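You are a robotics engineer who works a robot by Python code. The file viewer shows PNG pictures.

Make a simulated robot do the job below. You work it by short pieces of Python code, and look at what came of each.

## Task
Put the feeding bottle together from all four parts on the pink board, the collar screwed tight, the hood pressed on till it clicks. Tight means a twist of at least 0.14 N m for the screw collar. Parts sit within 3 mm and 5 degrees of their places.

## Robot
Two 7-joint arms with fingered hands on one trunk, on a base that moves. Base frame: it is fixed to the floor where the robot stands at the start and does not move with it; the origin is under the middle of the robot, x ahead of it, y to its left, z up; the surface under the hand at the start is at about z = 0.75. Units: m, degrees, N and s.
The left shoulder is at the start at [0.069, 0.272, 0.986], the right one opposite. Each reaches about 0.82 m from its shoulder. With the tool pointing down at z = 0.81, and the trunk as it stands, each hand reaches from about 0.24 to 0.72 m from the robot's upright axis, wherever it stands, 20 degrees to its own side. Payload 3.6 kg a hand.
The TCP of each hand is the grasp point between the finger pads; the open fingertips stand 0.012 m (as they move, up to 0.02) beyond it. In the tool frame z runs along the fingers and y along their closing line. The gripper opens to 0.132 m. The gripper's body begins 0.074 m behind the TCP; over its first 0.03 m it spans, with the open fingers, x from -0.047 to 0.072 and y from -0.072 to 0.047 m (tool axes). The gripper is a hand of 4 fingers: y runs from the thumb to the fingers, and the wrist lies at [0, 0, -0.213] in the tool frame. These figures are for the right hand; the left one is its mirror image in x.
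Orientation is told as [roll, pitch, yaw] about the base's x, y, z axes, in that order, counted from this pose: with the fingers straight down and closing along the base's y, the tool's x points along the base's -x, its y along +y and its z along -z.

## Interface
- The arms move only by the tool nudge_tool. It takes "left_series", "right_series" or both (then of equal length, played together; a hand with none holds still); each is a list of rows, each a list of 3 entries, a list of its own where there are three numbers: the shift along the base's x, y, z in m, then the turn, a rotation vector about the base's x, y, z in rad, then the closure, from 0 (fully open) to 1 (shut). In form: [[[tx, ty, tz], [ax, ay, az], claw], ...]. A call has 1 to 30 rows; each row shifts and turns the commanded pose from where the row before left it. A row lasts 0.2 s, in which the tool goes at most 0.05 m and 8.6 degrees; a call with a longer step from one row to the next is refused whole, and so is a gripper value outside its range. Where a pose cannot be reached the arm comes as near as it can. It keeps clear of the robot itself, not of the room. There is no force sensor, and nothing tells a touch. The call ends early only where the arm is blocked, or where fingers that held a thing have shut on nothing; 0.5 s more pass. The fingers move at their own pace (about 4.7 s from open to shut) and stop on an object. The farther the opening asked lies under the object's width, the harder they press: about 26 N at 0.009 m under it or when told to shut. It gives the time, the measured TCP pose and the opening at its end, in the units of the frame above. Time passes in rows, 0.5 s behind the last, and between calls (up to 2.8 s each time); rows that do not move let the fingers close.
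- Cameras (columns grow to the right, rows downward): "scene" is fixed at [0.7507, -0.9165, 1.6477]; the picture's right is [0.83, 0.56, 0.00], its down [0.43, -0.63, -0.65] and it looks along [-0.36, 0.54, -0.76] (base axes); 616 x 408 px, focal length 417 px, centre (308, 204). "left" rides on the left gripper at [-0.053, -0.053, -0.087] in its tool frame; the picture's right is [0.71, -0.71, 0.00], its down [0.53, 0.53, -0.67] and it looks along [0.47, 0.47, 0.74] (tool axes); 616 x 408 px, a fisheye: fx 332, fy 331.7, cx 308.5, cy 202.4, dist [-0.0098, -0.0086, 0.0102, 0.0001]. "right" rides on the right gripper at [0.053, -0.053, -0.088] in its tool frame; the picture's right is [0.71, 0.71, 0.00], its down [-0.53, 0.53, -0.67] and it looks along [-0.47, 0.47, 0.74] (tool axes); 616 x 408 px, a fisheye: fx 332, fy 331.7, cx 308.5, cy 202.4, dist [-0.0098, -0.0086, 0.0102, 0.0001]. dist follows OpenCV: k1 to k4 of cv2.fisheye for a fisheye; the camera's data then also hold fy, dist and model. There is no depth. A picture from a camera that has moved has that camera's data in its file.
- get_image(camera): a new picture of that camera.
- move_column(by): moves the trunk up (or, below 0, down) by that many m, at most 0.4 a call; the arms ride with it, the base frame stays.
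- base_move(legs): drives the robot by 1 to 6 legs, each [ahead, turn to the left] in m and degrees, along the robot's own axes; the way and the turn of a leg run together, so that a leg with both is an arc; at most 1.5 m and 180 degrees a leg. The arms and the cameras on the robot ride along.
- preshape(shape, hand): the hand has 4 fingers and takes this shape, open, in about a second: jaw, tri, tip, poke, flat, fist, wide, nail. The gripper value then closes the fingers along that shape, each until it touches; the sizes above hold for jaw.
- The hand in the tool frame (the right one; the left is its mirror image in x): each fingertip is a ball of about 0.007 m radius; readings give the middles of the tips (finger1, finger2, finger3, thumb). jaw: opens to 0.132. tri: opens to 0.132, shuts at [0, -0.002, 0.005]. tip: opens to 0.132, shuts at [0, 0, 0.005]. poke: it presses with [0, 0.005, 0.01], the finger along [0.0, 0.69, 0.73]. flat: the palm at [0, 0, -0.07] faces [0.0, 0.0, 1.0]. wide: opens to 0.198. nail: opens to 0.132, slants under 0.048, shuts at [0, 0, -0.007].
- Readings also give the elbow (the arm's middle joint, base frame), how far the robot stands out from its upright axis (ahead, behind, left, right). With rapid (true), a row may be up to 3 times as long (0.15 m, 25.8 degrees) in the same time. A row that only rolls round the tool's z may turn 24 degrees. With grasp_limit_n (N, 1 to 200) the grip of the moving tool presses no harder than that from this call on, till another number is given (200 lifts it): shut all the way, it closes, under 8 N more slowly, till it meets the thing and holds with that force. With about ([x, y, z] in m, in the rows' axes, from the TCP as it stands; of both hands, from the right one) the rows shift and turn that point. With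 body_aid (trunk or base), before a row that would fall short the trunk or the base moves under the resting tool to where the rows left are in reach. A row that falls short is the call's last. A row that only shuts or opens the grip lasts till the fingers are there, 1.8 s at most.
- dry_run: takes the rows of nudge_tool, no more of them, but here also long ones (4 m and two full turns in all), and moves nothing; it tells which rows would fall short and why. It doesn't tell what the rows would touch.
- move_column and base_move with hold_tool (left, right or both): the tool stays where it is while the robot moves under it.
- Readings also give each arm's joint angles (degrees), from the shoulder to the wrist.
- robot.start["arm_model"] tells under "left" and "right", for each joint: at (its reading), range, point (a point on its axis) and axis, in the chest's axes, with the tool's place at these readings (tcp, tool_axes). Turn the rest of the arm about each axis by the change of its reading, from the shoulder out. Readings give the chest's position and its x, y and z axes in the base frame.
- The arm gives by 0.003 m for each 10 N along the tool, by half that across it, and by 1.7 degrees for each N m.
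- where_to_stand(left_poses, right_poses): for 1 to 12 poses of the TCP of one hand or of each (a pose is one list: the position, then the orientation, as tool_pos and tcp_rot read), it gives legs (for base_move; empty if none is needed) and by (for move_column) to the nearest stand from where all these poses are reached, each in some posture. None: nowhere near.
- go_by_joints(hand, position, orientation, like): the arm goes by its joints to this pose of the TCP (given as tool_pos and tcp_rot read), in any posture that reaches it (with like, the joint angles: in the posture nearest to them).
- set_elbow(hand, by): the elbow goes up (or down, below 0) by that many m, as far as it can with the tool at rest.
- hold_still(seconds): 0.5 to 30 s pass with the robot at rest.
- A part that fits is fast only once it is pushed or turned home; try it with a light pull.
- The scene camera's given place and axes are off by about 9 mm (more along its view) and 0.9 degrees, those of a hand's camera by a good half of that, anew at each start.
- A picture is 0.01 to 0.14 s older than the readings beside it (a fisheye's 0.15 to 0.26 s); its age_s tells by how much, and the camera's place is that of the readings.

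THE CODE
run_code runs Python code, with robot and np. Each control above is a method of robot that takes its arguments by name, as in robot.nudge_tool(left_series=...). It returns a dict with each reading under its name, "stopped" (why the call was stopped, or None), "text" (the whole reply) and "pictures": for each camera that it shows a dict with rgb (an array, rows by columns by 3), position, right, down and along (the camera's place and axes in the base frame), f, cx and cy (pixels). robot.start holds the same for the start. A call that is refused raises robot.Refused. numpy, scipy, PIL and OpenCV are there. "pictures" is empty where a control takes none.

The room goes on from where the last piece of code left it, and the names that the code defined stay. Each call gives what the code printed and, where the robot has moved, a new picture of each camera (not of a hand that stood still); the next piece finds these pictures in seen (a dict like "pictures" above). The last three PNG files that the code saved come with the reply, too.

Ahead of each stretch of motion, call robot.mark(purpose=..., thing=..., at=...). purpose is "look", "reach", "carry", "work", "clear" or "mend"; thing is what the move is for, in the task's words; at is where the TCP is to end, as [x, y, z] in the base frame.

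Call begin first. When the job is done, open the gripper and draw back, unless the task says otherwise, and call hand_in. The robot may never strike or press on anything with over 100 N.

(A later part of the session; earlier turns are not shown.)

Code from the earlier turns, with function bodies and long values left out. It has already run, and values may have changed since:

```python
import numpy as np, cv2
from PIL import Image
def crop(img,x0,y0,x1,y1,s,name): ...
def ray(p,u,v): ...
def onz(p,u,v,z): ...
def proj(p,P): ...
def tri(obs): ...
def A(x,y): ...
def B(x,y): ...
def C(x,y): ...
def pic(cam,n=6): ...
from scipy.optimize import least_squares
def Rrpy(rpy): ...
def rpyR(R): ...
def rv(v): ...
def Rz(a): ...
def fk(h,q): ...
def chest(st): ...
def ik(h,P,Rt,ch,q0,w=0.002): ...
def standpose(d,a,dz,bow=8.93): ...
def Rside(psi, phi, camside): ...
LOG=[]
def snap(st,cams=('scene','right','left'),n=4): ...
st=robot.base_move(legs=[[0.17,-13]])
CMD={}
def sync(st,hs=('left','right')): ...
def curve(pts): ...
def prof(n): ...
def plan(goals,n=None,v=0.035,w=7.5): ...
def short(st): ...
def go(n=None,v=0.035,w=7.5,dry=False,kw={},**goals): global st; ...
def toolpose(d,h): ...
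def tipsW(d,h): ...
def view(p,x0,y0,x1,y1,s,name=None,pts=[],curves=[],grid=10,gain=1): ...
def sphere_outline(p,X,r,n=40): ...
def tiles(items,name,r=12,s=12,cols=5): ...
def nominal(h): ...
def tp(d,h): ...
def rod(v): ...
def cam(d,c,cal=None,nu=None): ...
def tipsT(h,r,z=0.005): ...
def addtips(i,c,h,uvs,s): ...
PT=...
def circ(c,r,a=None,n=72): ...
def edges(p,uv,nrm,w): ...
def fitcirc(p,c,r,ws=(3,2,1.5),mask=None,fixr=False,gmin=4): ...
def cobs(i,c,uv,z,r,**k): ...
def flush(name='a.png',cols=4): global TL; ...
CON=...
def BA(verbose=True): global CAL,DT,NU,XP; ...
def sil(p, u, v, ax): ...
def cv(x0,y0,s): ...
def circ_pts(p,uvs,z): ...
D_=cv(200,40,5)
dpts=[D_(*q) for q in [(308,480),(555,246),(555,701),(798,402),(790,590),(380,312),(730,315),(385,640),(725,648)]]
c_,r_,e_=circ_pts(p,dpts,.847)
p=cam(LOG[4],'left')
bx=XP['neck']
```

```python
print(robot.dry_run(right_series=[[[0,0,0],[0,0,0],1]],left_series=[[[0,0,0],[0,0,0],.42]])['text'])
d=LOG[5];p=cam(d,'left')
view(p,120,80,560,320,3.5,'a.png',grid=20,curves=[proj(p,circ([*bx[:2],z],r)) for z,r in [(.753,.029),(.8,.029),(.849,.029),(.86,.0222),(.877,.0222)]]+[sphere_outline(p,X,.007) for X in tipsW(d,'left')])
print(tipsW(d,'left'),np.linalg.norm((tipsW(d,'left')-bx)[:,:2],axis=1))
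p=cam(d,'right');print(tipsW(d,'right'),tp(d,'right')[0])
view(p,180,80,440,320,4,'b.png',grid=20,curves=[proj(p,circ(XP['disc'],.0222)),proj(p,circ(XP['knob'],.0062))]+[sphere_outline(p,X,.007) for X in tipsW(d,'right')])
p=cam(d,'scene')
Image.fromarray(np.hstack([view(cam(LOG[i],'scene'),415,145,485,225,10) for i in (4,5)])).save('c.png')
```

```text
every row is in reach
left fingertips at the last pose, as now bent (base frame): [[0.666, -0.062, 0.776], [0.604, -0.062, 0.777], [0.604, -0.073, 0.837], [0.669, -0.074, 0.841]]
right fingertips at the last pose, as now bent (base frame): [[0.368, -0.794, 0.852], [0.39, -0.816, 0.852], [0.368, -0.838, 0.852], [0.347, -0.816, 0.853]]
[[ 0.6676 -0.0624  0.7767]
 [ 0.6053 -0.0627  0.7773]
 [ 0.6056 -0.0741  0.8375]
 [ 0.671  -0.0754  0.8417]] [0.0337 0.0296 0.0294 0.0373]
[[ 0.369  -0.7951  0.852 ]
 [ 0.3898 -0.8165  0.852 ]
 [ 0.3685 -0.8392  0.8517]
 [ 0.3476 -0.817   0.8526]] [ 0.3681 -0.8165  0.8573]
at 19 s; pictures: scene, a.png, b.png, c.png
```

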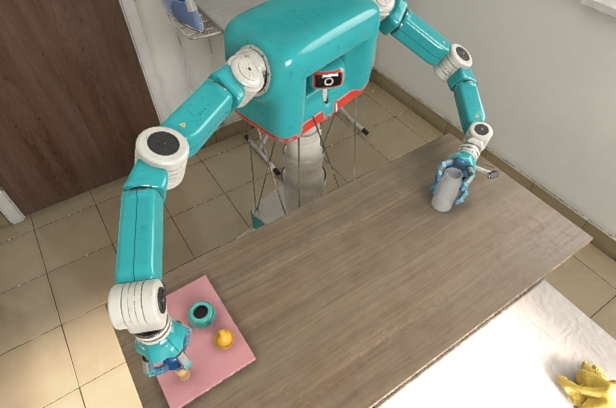

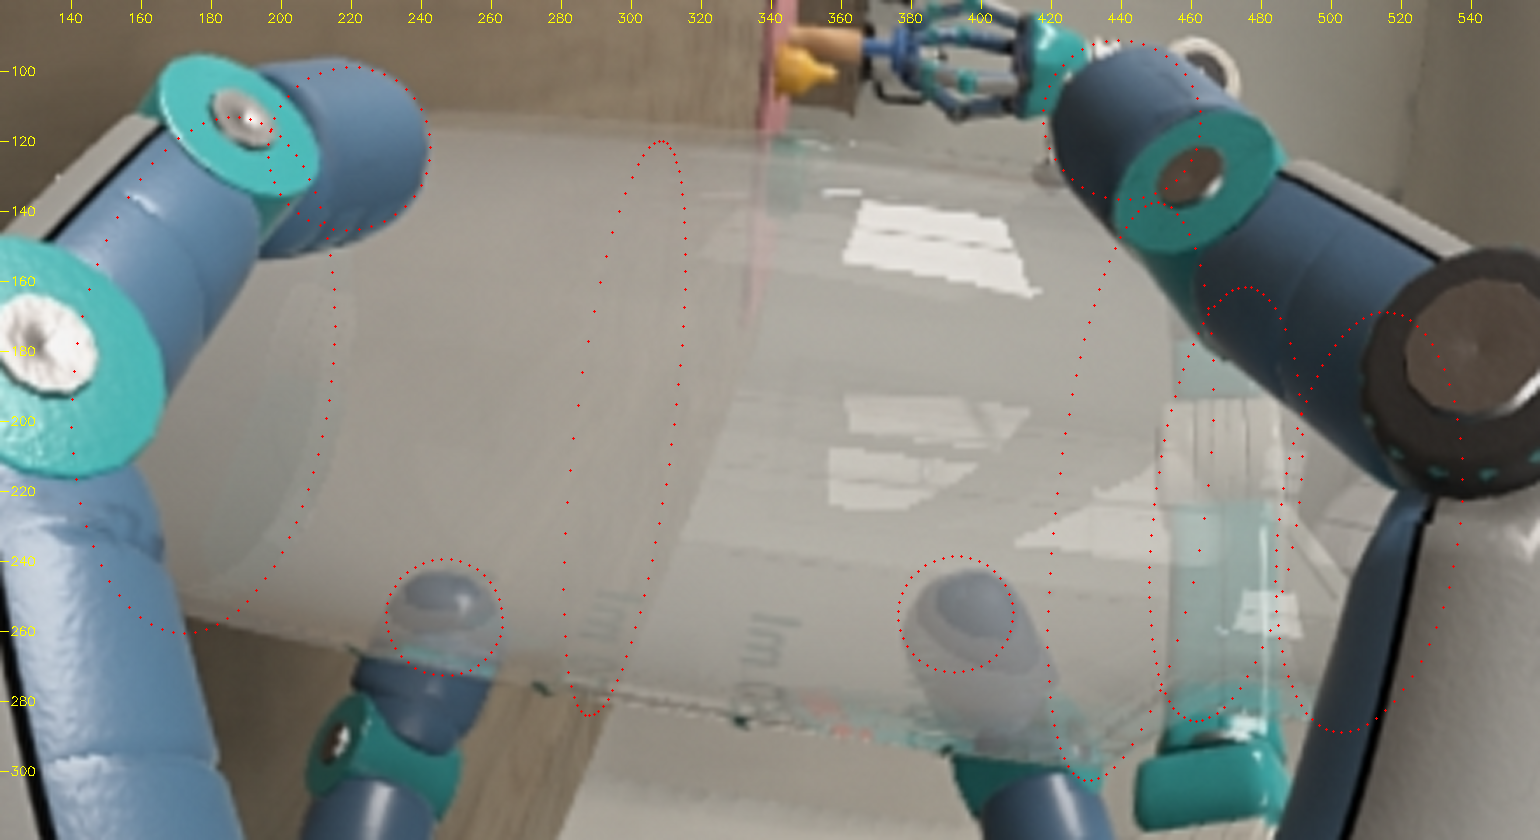

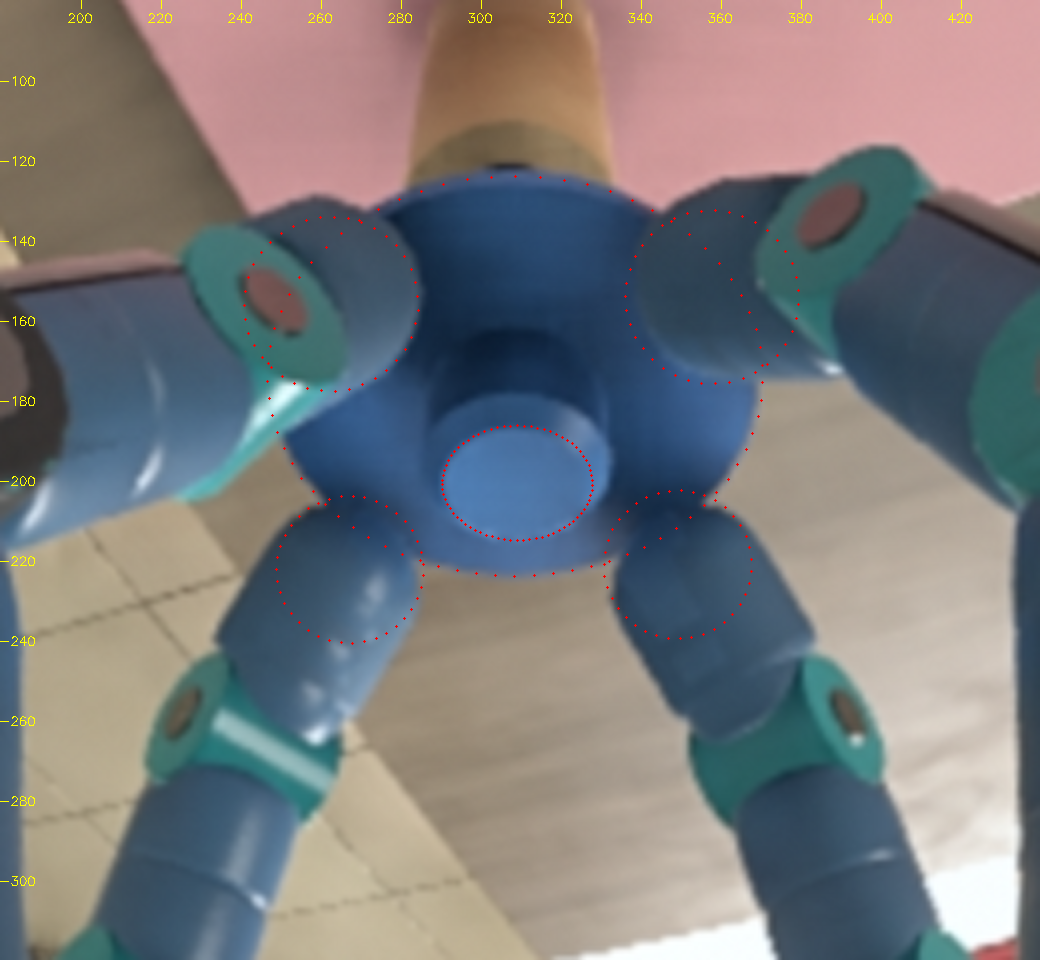

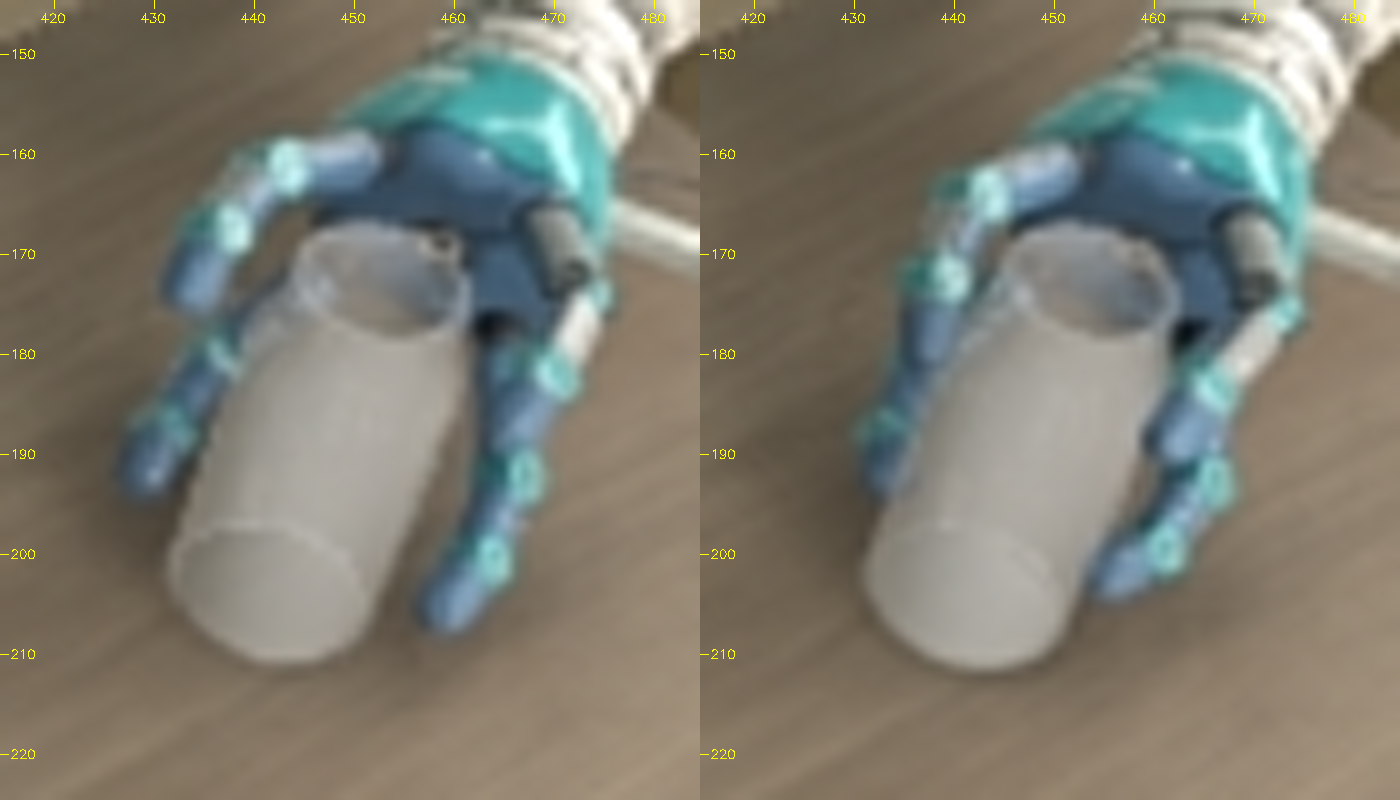

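```python
go(n=2,left=dict(c=0.42),right=dict(P=[0.3685,-0.8150,0.8587],c=0.75,now=True),kw=dict(grasp_limit_n=10))
go(n=1,right=dict(c=1.0,now=True),kw=dict(grasp_limit_n=8))
snap(st);
view(LOG[-1]['right'],180,80,440,320,4,'a.png',grid=20);
Image.fromarray(np.hstack([view(cam(LOG[i],'scene'),415,145,485,225,10) for i in (4,-1)])).save('c.png')
```

```text
stopped None clock 19.4
left [0.6356, -0.0633, 0.8084] [-75.5, 44.1, 10.1] w 0.0789 cmd [ 0.6346 -0.0628  0.8065] 
  q [52.2, 36.5, -62.1, 76.4, -29.0, 34.2, -51.2] elb [0.4546, 0.3613, 0.9211] 
  tips [[-0.0448, -0.0005, 0.0047], [-0.0004, 0.0432, 0.0049], [0.0428, -0.0003, 0.0053], [-0.0002, -0.0497, 0.0058]]
right [0.3679, -0.8158, 0.8612] [-0.1, 0.0, -90.0] w 0.0322 cmd [ 0.3685 -0.815   0.8587] 
  q [57.1, 88.8, -70.7, 38.3, 109.6, -82.3, -46.5] elb [0.1915, -0.591, 1.1057] 
  tips [[0.0231, -0.0009, 0.0053], [-0.0005, 0.0234, 0.005], [-0.0229, -0.0004, 0.0058], [-0.0004, -0.0229, 0.0054]]
stopped None clock 20.9
left [0.6356, -0.0633, 0.8084] [-75.5, 44.1, 10.1] w 0.0789 cmd [ 0.6346 -0.0628  0.8065] 
  q [52.2, 36.5, -62.1, 76.5, -29.0, 34.1, -51.2] elb [0.4546, 0.3613, 0.9211] 
  tips [[-0.0448, -0.0005, 0.0047], [-0.0004, 0.0432, 0.0049], [0.0428, -0.0003, 0.0053], [-0.0002, -0.0497, 0.0058]]
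right [0.368, -0.8157, 0.8611] [-0.1, 0.0, -90.0] w 0.0105 cmd [ 0.3685 -0.815   0.8587] 
  q [57.1, 88.8, -70.7, 38.3, 109.6, -82.3, -46.5] elb [0.1915, -0.591, 1.1057] 
  tips [[0.0118, 0.0005, 0.0056], [-0.0003, 0.0121, 0.0046], [-0.0115, 0.0002, 0.0056], [-0.0001, -0.0115, 0.0053]]
at 21 s; pictures: scene, right, a.png, c.png
```

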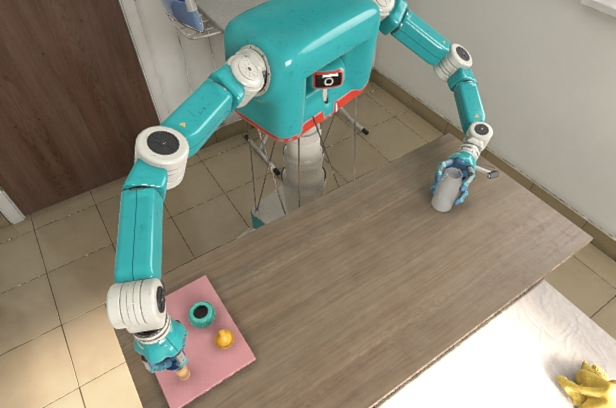

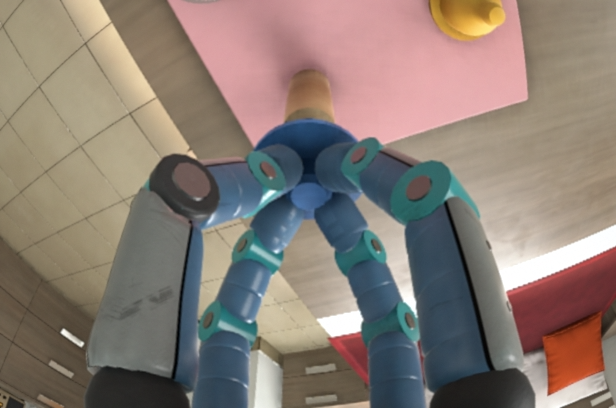

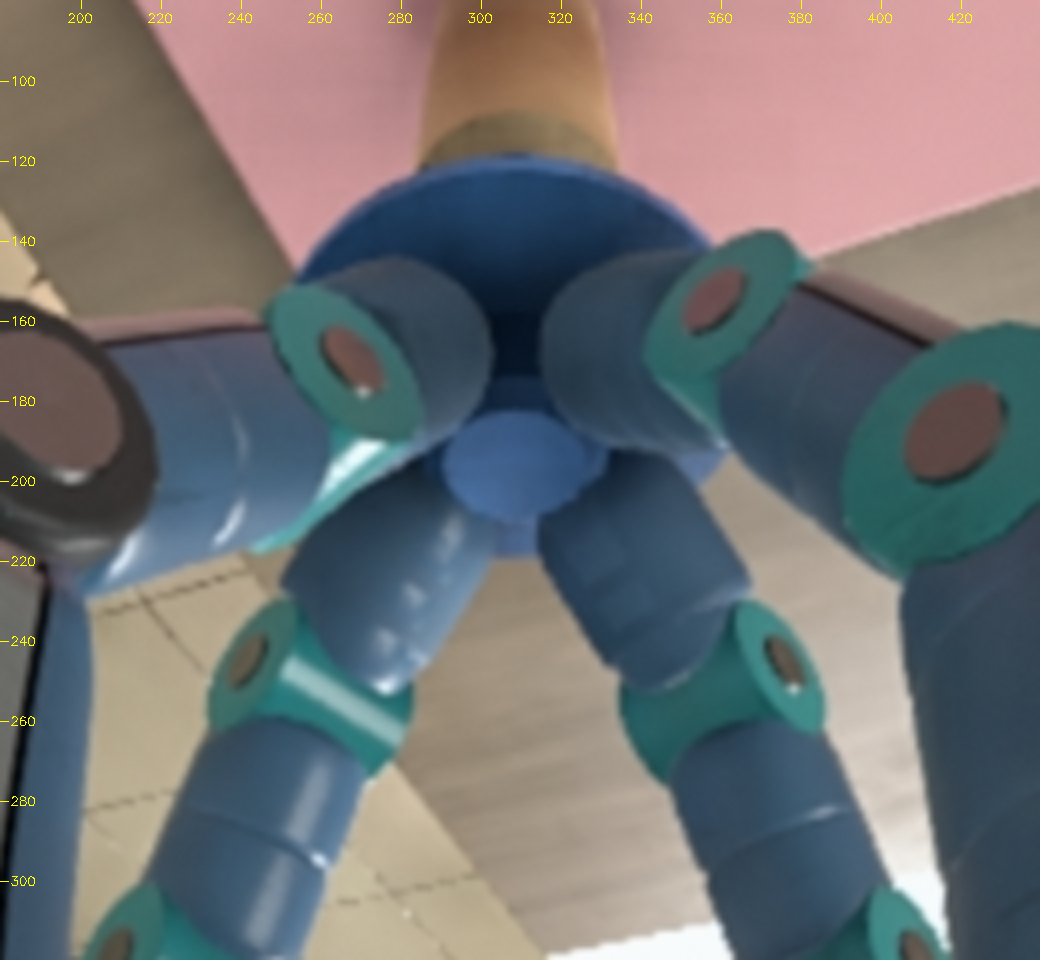

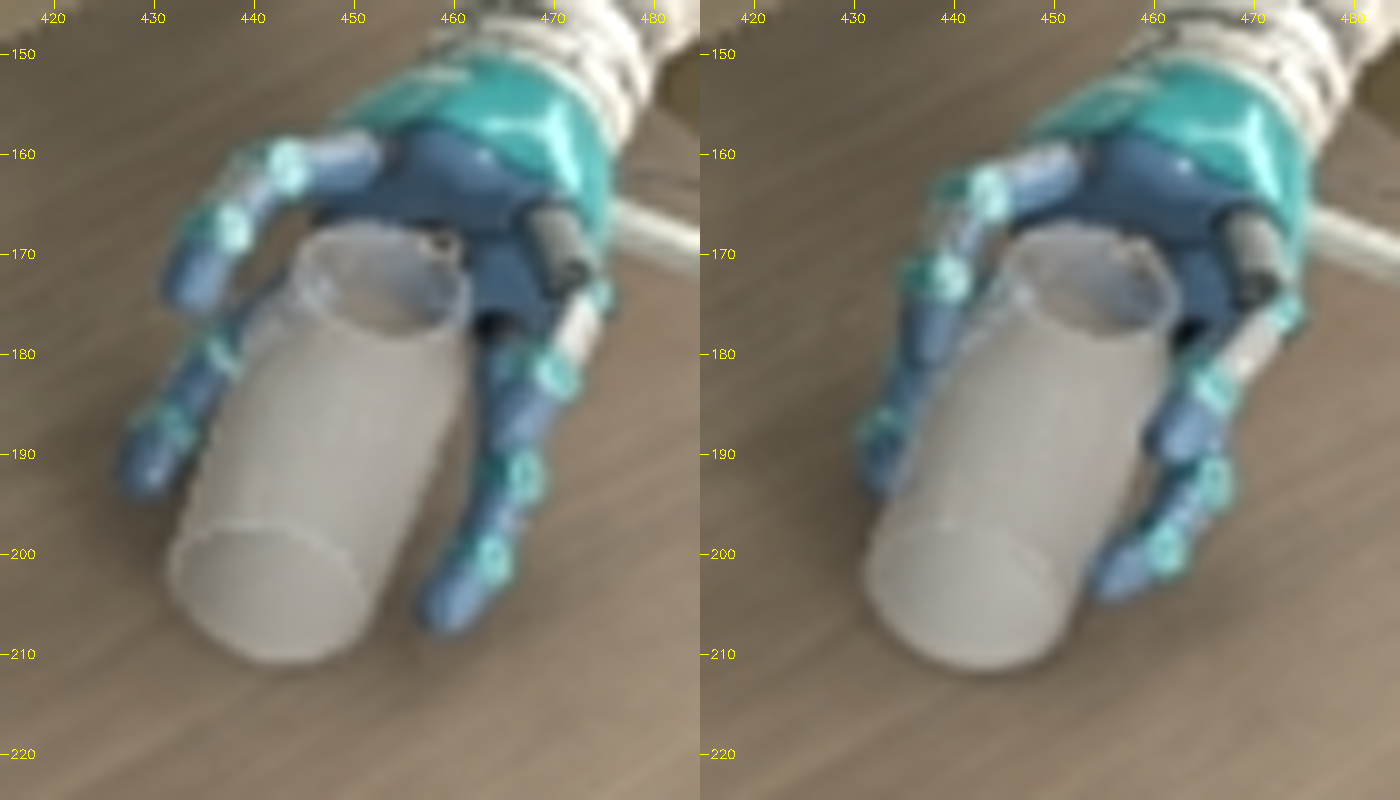

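```python
go(n=1,left=dict(c=0.5,now=True),kw=dict(grasp_limit_n=18))
robot.mark(purpose='carry',thing='vent insert',at=[0.635,-0.068,0.893])
go(v=0.015,right=dict(P=[0.3685,-0.8150,0.945]))
snap(st);
Image.fromarray(np.hstack([view(cam(LOG[i],'scene'),415,145,485,225,10) for i in (4,-1)])).save('c.png')
view(LOG[-1]['left'],320,50,480,150,8,'a.png');
```

```text
stopped None clock 21.6
left [0.6357, -0.0633, 0.8085] [-75.5, 44.1, 10.1] w 0.0766 cmd [ 0.6346 -0.0628  0.8065] 
  q [52.2, 36.5, -62.1, 76.4, -29.0, 34.2, -51.2] elb [0.4546, 0.3613, 0.9211] 
  tips [[-0.0439, -0.0002, 0.0057], [-0.0004, 0.0432, 0.0049], [0.0423, 0.0007, 0.005], [0.0, -0.0467, 0.0052]]
right [0.368, -0.8156, 0.861] [-0.1, 0.0, -90.0] w 0.0107 cmd [ 0.3685 -0.815   0.8587] 
  q [57.1, 88.8, -70.7, 38.3, 109.6, -82.3, -46.5] elb [0.1915, -0.591, 1.1057] 
  tips [[0.0118, 0.0005, 0.0056], [-0.0003, 0.0121, 0.0046], [-0.0126, 0.0004, 0.0053], [-0.0001, -0.0115, 0.0053]]
stopped None clock 23.5
left [0.6357, -0.0634, 0.8085] [-75.5, 44.1, 10.0] w 0.0766 cmd [ 0.6346 -0.0628  0.8065] 
  q [52.2, 36.4, -62.1, 76.4, -29.0, 34.2, -51.2] elb [0.4546, 0.3613, 0.9211] 
  tips [[-0.0439, -0.0002, 0.0057], [-0.0004, 0.0432, 0.0049], [0.0423, 0.0007, 0.005], [0.0, -0.0467, 0.0052]]
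right [0.3693, -0.815, 0.948] [-0.1, 0.0, -89.9] w 0.0107 cmd [ 0.3685 -0.815   0.945 ] 
  q [68.7, 90.9, -68.4, 35.3, 101.2, -94.2, -47.1] elb [0.1917, -0.5838, 1.1367] 
  tips [[0.0118, 0.0005, 0.0056], [-0.0003, 0.0121, 0.0046], [-0.0126, 0.0004, 0.0053], [-0.0001, -0.0115, 0.0053]]
at 24 s; pictures: scene, right, c.png, a.png
```

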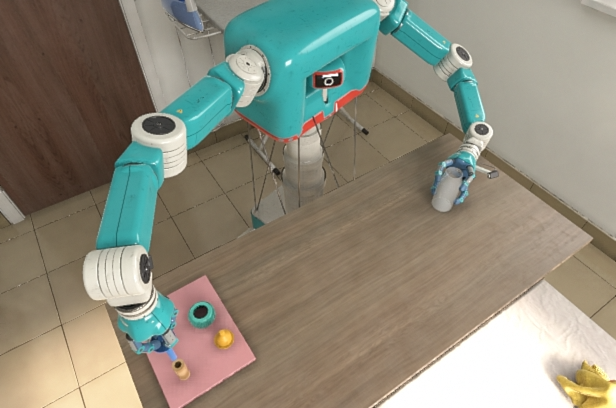

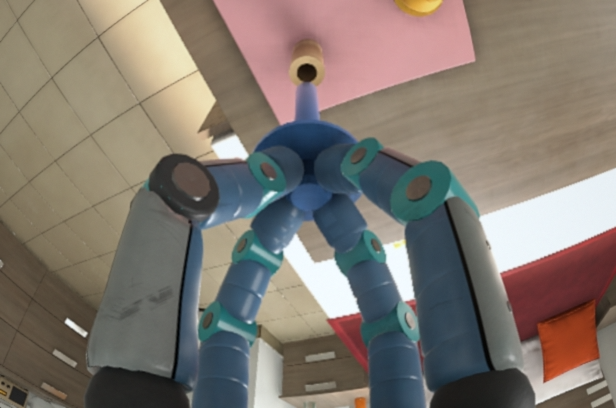

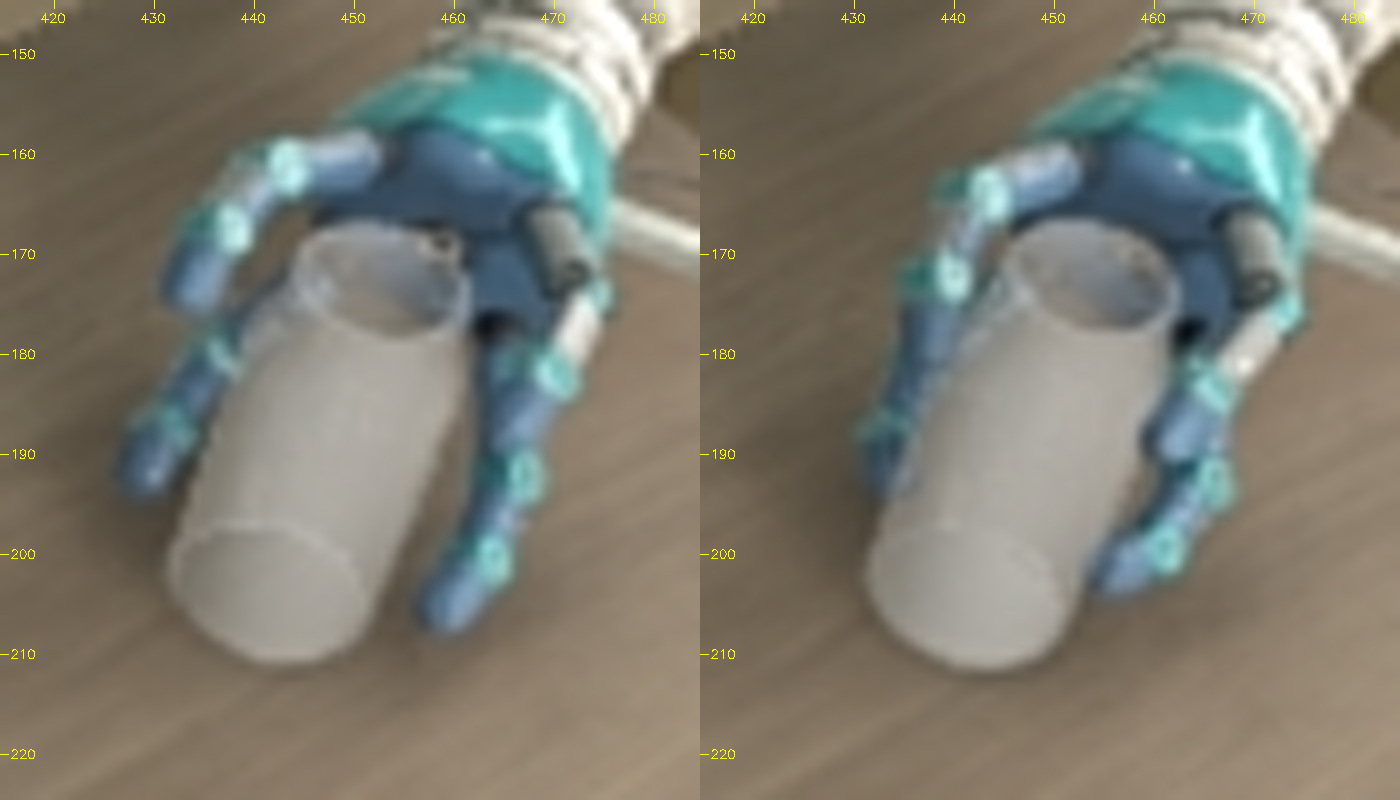

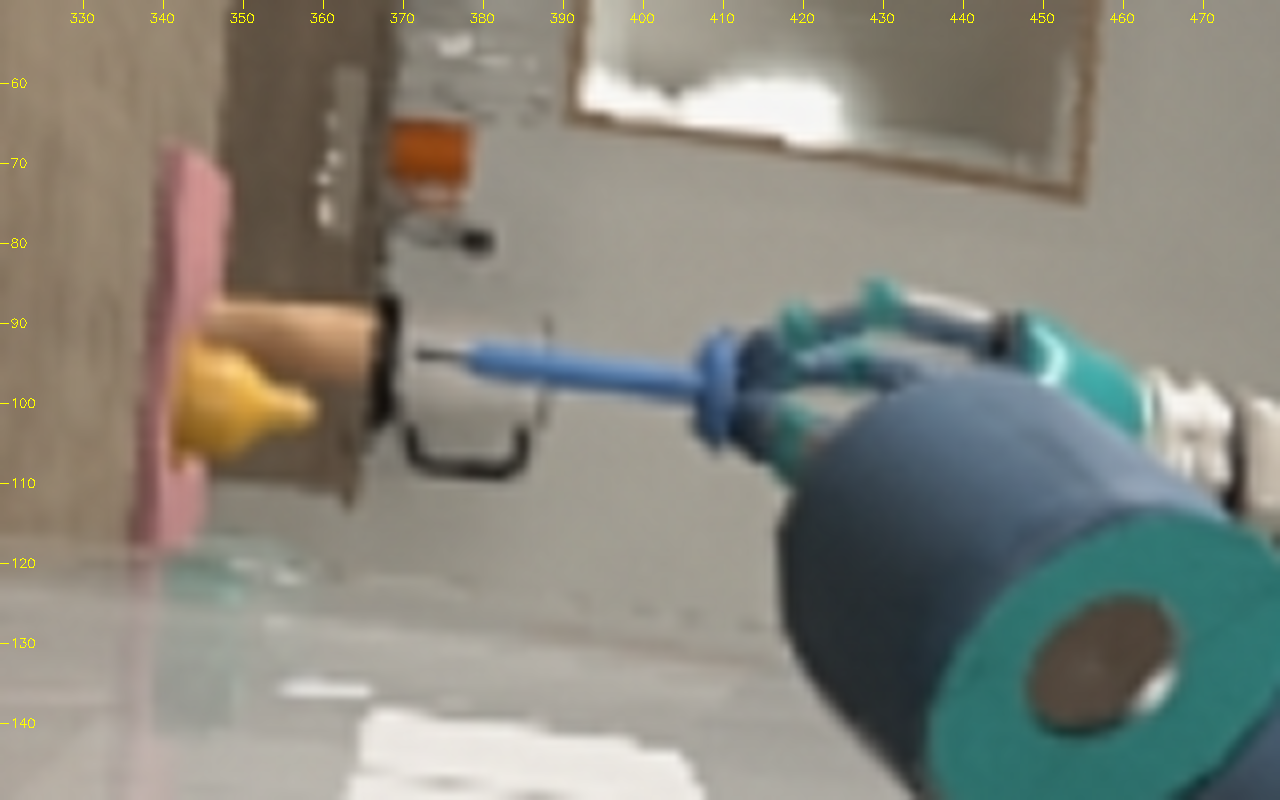

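```python
p=cam(LOG[7],'scene')
print(onz(p,452.3,172.6,.877),onz(p,453.4,172.0,.877),onz(p,441.6,203.8,.755),onz(p,441.4,204.0,.755))
def side_edges(p,ax,zs,r,sgn,w=8):
    o=p['position'];d=np.array(ax[:2])-o[:2];D=np.linalg.norm(d);d/=D;n=np.array([-d[1],d[0]])*sgn
    t=-d*r/D+n*np.sqrt(1-(r/D)**2)
    X=np.array([[*(np.array(ax[:2])+r*t),z] for z in zs]);uv=proj(p,X);nr=proj(p,X+np.r_[t,0]*.001)-uv;nr/=np.linalg.norm(nr,axis=1)[:,None]
    E,g,ok=edges(p,uv,nr,w);return E,np.array([sil(p,*e,np.array(ax)) for e in E])
ims=[]
for i in (4,7):
    p=cam(LOG[i],'left');cs=[]
    for sg in (1,-1):
        E,rz=side_edges(p,bx,np.arange(.765,.846,.008),.029,sg);cs+=list(E);print(i,sg,(rz[:,0]*1000).round(1))
    ims.append(view(p,120,80,560,320,3,grid=20,pts=cs))
Image.fromarray(np.vstack(ims)).save('a.png')
```

```text
[ 0.6333 -0.0678  0.877 ] [ 0.6349 -0.0641  0.877 ] [ 0.6356 -0.0693  0.755 ] [ 0.6354 -0.0703  0.755 ]
4 1 [26.3 27.7 27.9 26.1 27.9 28.1 28.7 28.1 26.2 27.7 28.4]
4 -1 [-30.2 -29.4 -29.8 -30.  -29.2 -29.3 -29.2 -29.8 -27.8 -27.9 -30.4]
7 1 [29.  32.  30.5 28.7 28.7 28.4 31.4 28.3 28.6 30.2 31.3]
7 -1 [-27.  -26.4 -26.9 -27.3 -27.6 -27.4 -27.6 -27.7 -27.6 -28.4 -28.3]
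at 24 s; pictures: a.png
```

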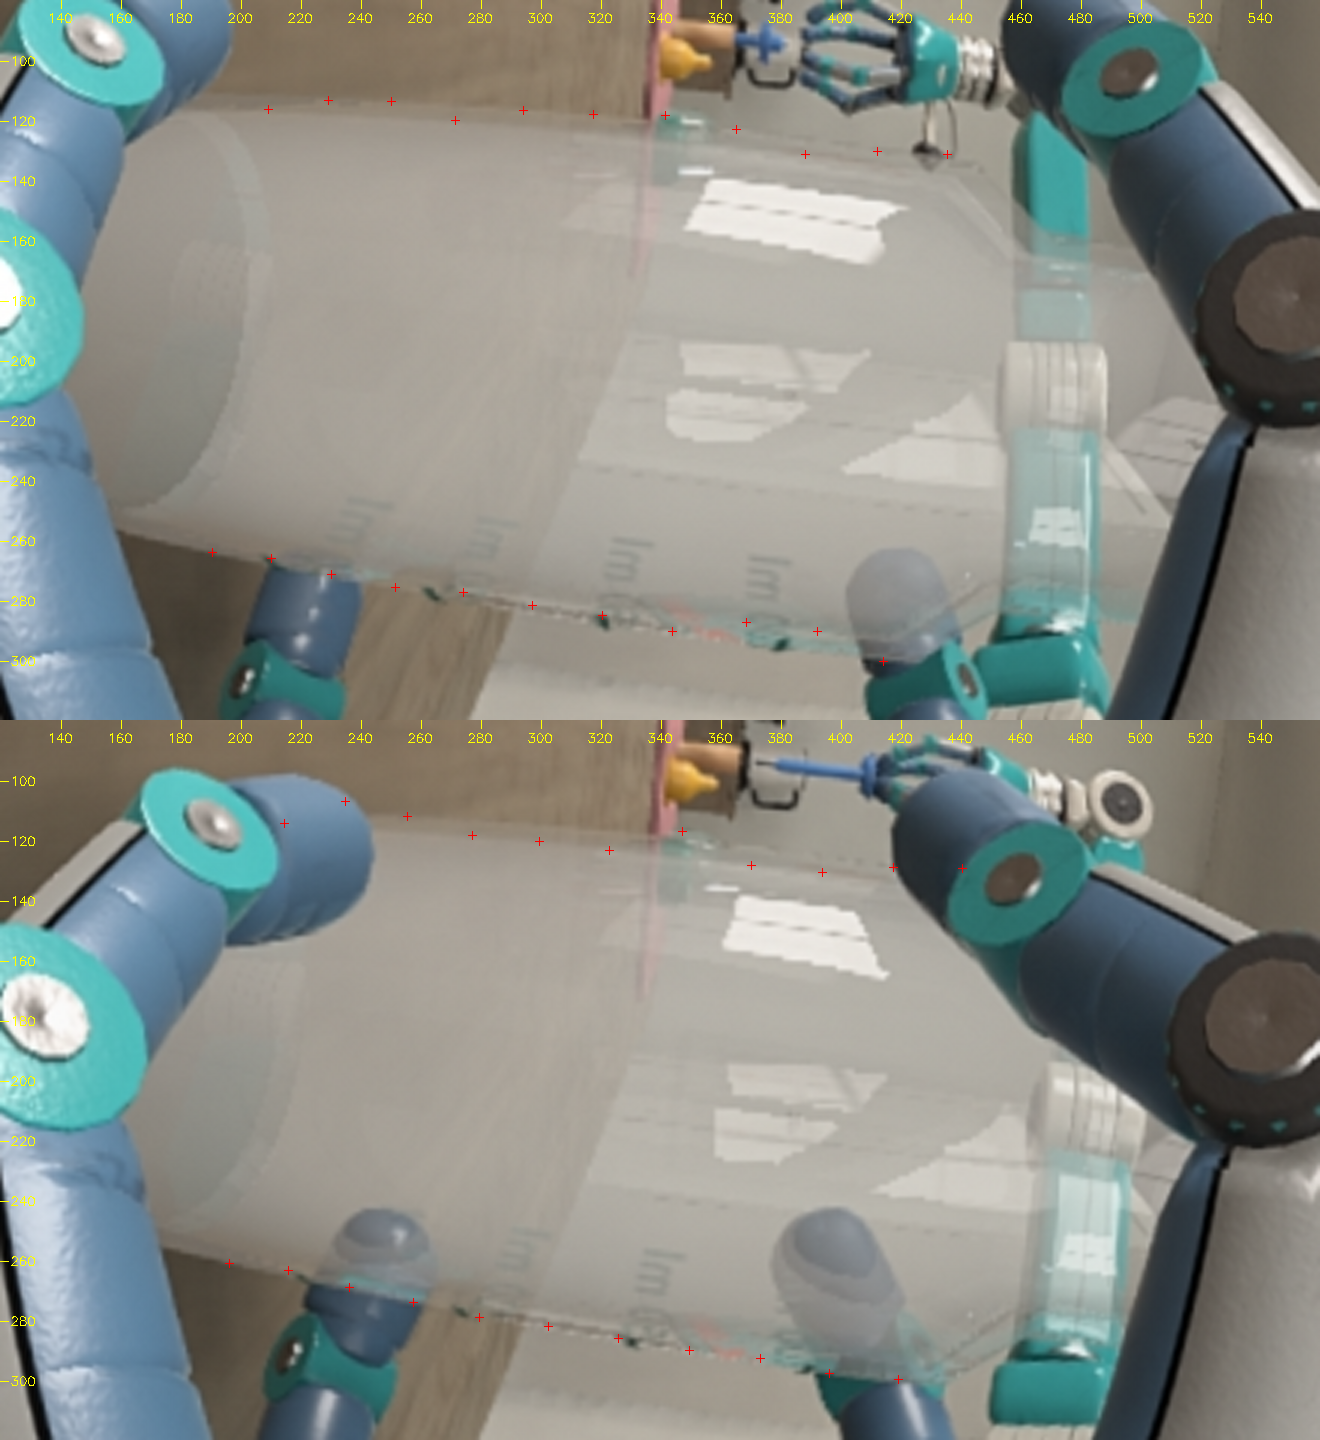

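```python
dR=rv(np.radians([1.9,-0.8,0]));piv=np.array([.634,-.068,.753])
PL=piv+dR@(CMD['left']['P']-piv)+[0,0,-.0018]
g=dict(left=dict(P=PL,R=dR@CMD['left']['R']),right=dict(P=[0.6345,-0.068,0.992],via=[[0.47,-0.5,0.995]]))
go(dry=True,v=0.045,**g)
go(v=0.045,**g);snap(st);
Image.fromarray(np.hstack([view(cam(LOG[i],'scene'),415,125,495,225,10) for i in (4,-1)])).save('c.png')
view(LOG[-1]['right'],220,0,400,230,5,'a.png');
```

```text
21 rows every row is in reach
left fingertips at the last pose, as now bent (base frame): [[0.666, -0.063, 0.775], [0.605, -0.063, 0.775], [0.605, -0.076, 0.834], [0.667, -0.076, 0.838]]
right fingertips at the last pose, as now bent (base frame): [[0.634, -0.057, 0.988], [0.646, -0.069, 0.989], [0.634, -0.081, 0.989], [0.622, -0.069, 0.989]]
clock: 25.3
left_tool_pos: [0.635, -0.0631, 0.8085]
left_tcp_rot: [-75.4, 43.9, 10.1]
left_width: 0.0766
left_shape: jaw
left_fingertips: [[-0.0439, -0.0002, 0.0057], [-0.0004, 0.0432, 0.0049], [0.0423, 0.0007, 0.005], [0.0, -0.0467, 0.0052]]
left_joint angles: [52.2, 36.6, -62.1, 76.8, -29.1, 34.0, -51.2]
left_elbow: [0.4589, 0.3586, 0.9238]
right_tool_pos: [0.4276, -0.6403, 0.9677]
right_tcp_rot: [-0.1, -0.1, -90.1]
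right_width: 0.0
right_shape: jaw
right_fingertips: [[0.0062, -0.0002, 0.0075], [0.0005, 0.0074, 0.0072], [-0.0072, -0.0002, 0.008], [0.0001, -0.0067, 0.006]]
right_joint angles: [73.3, 102.0, -67.8, 86.8, 105.2, -91.3, -5.1]
right_elbow: [0.1416, -0.5862, 1.1705]
left joints allow a turn about the tool's z of: [140.0, -280.0]
right joints allow a turn about the tool's z of: [170.0, -160.0]
trunk travel left (down, up): [-0.352, 0.324]
robot x, y, heading: [0.1093, 0.0, -8.3]
stands out: [0.617, 0.26, 0.481, 0.653]
chest position: [0.1259, -0.002, 1.0751]
chest axes: [[0.9877, -0.1433, -0.0623], [0.1436, 0.9896, 0.0001], [0.0616, -0.009, 0.9981]]
stopped in row 6 (right hand): the held thing left the tool; the commanded pose is now the measured one
stopped stopped in row 6 (right hand): the held thing left the tool; the commanded pose is now the measured one clock 25.3
left [0.635, -0.0631, 0.8085] [-75.4, 43.9, 10.1] w 0.0766 cmd [ 0.635  -0.0631  0.8085] 
  q [52.2, 36.6, -62.1, 76.8, -29.1, 34.0, -51.2] elb [0.4589, 0.3586, 0.9238] 
  tips [[-0.0439, -0.0002, 0.0057], [-0.0004, 0.0432, 0.0049], [0.0423, 0.0007, 0.005], [0.0, -0.0467, 0.0052]]
right [0.4276, -0.6403, 0.9677] [-0.1, -0.1, -90.1] w 0.0 cmd [ 0.4276 -0.6403  0.9677] 
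  q [73.3, 102.0, -67.8, 86.8, 105.2, -91.3, -5.1] elb [0.1416, -0.5862, 1.1705] 
  tips [[0.0062, -0.0002, 0.0075], [0.0005, 0.0074, 0.0072], [-0.0072, -0.0002, 0.008], [0.0001, -0.0067, 0.006]]
at 26 s; pictures: scene, right, c.png, a.png
```

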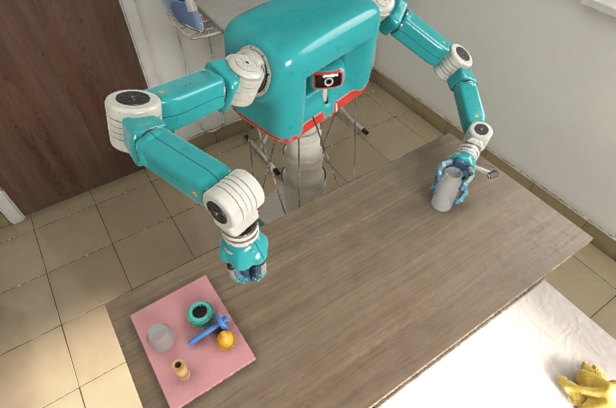

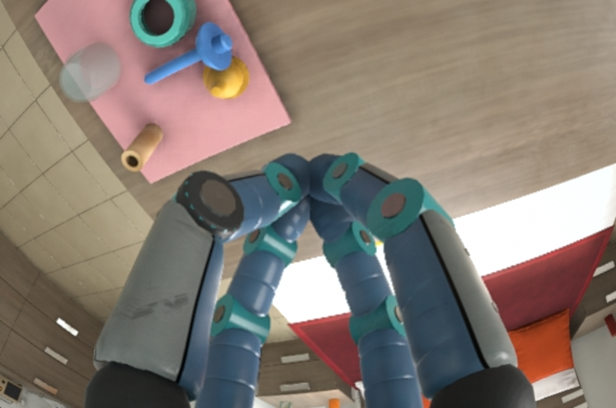

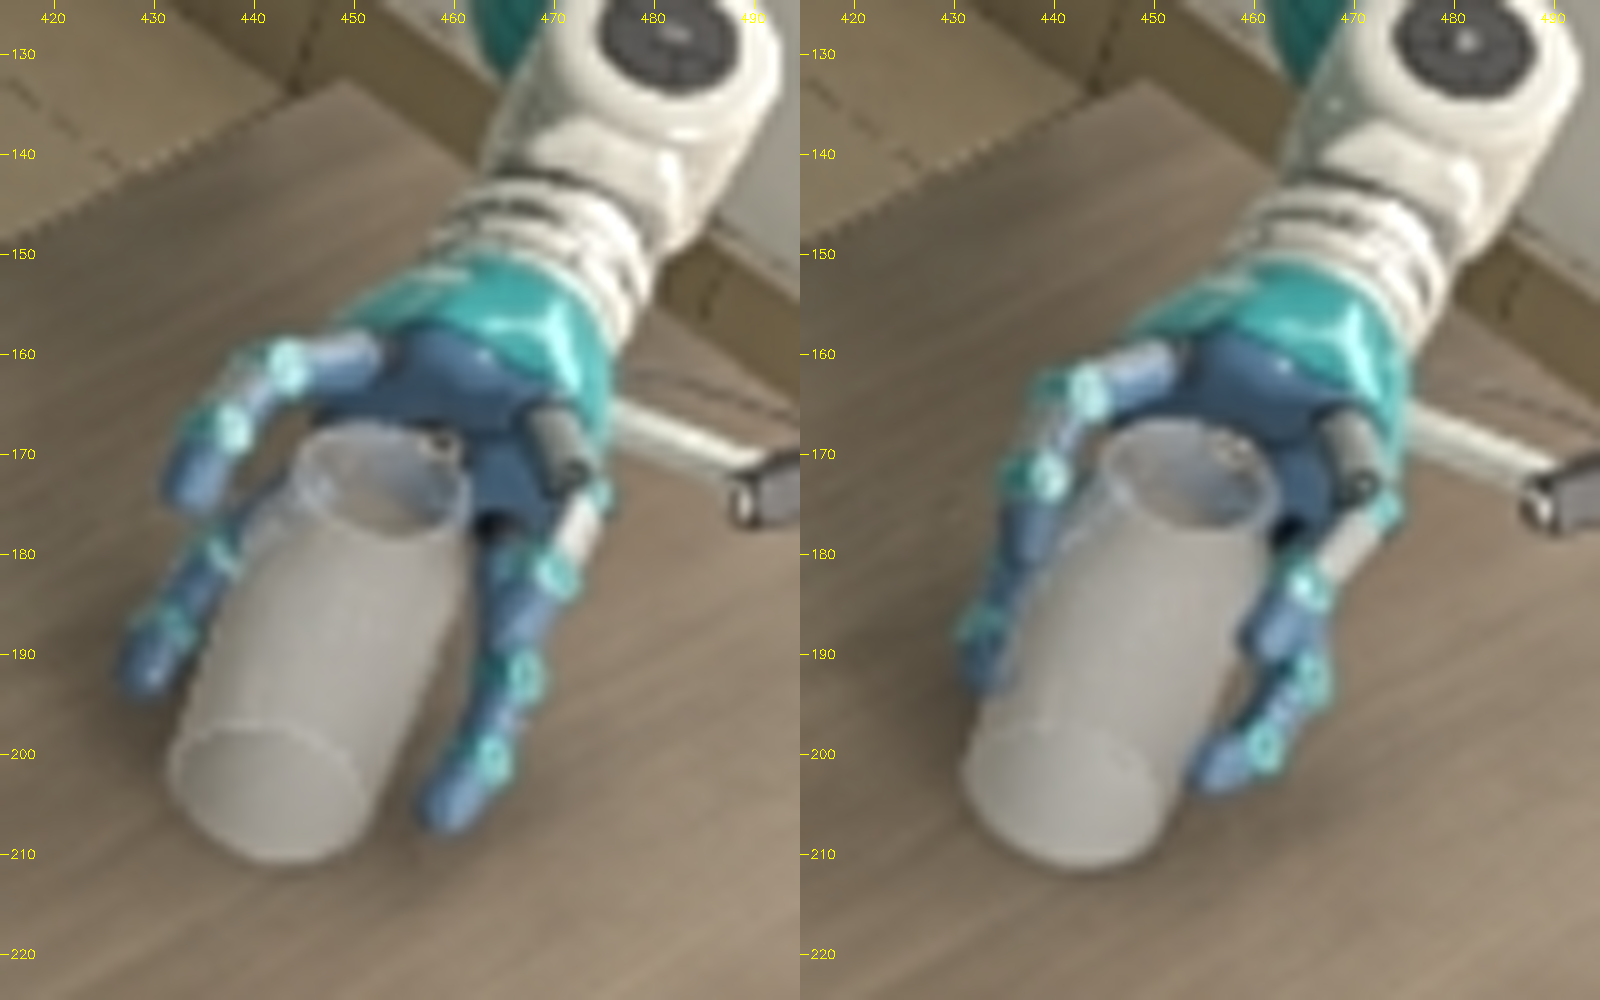

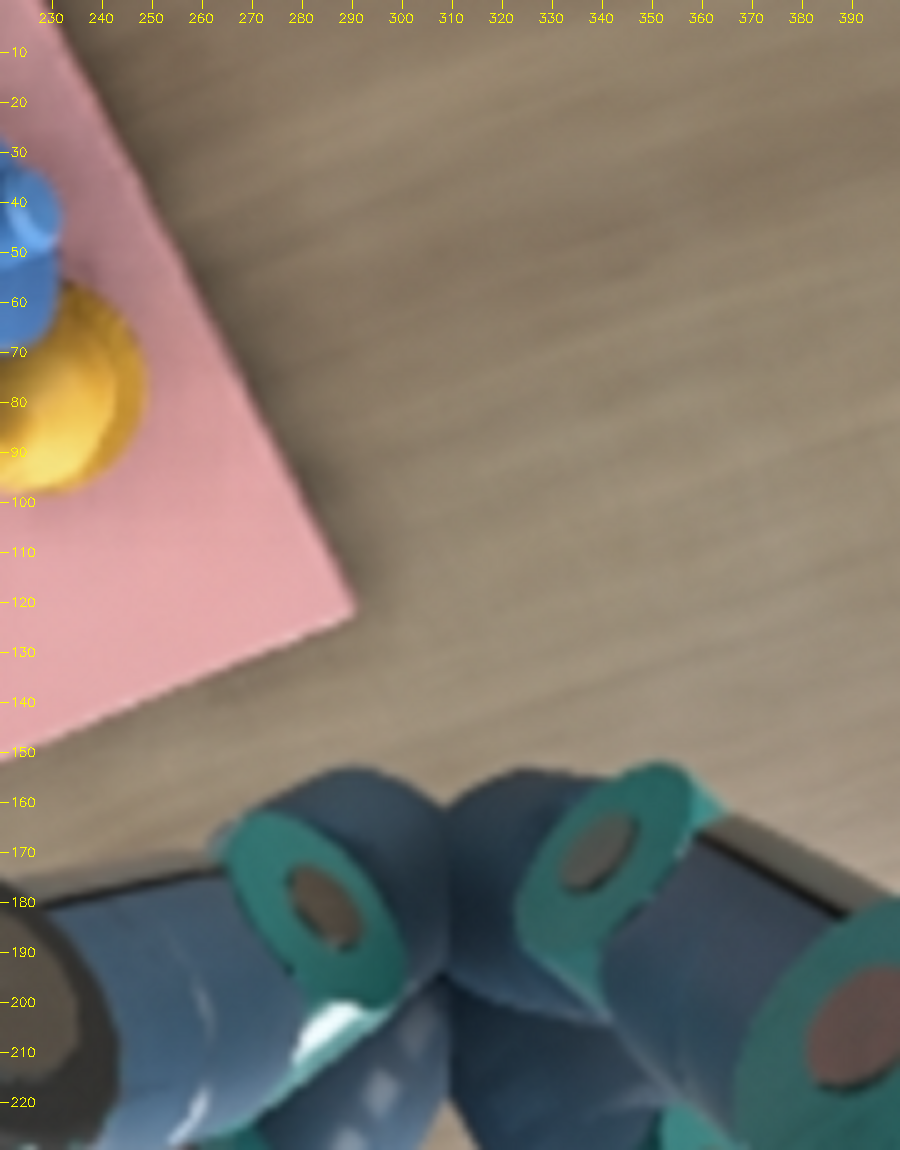

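```python
print(len(LOG))
view(LOG[8]['right'],110,0,270,120,9,'a.png');
view(LOG[8]['scene'],160,290,250,385,12,'b.png');
view(LOG[8]['left'],325,70,385,160,12,'c.png');
```

```text
9
at 26 s; pictures: a.png, b.png, c.png
```

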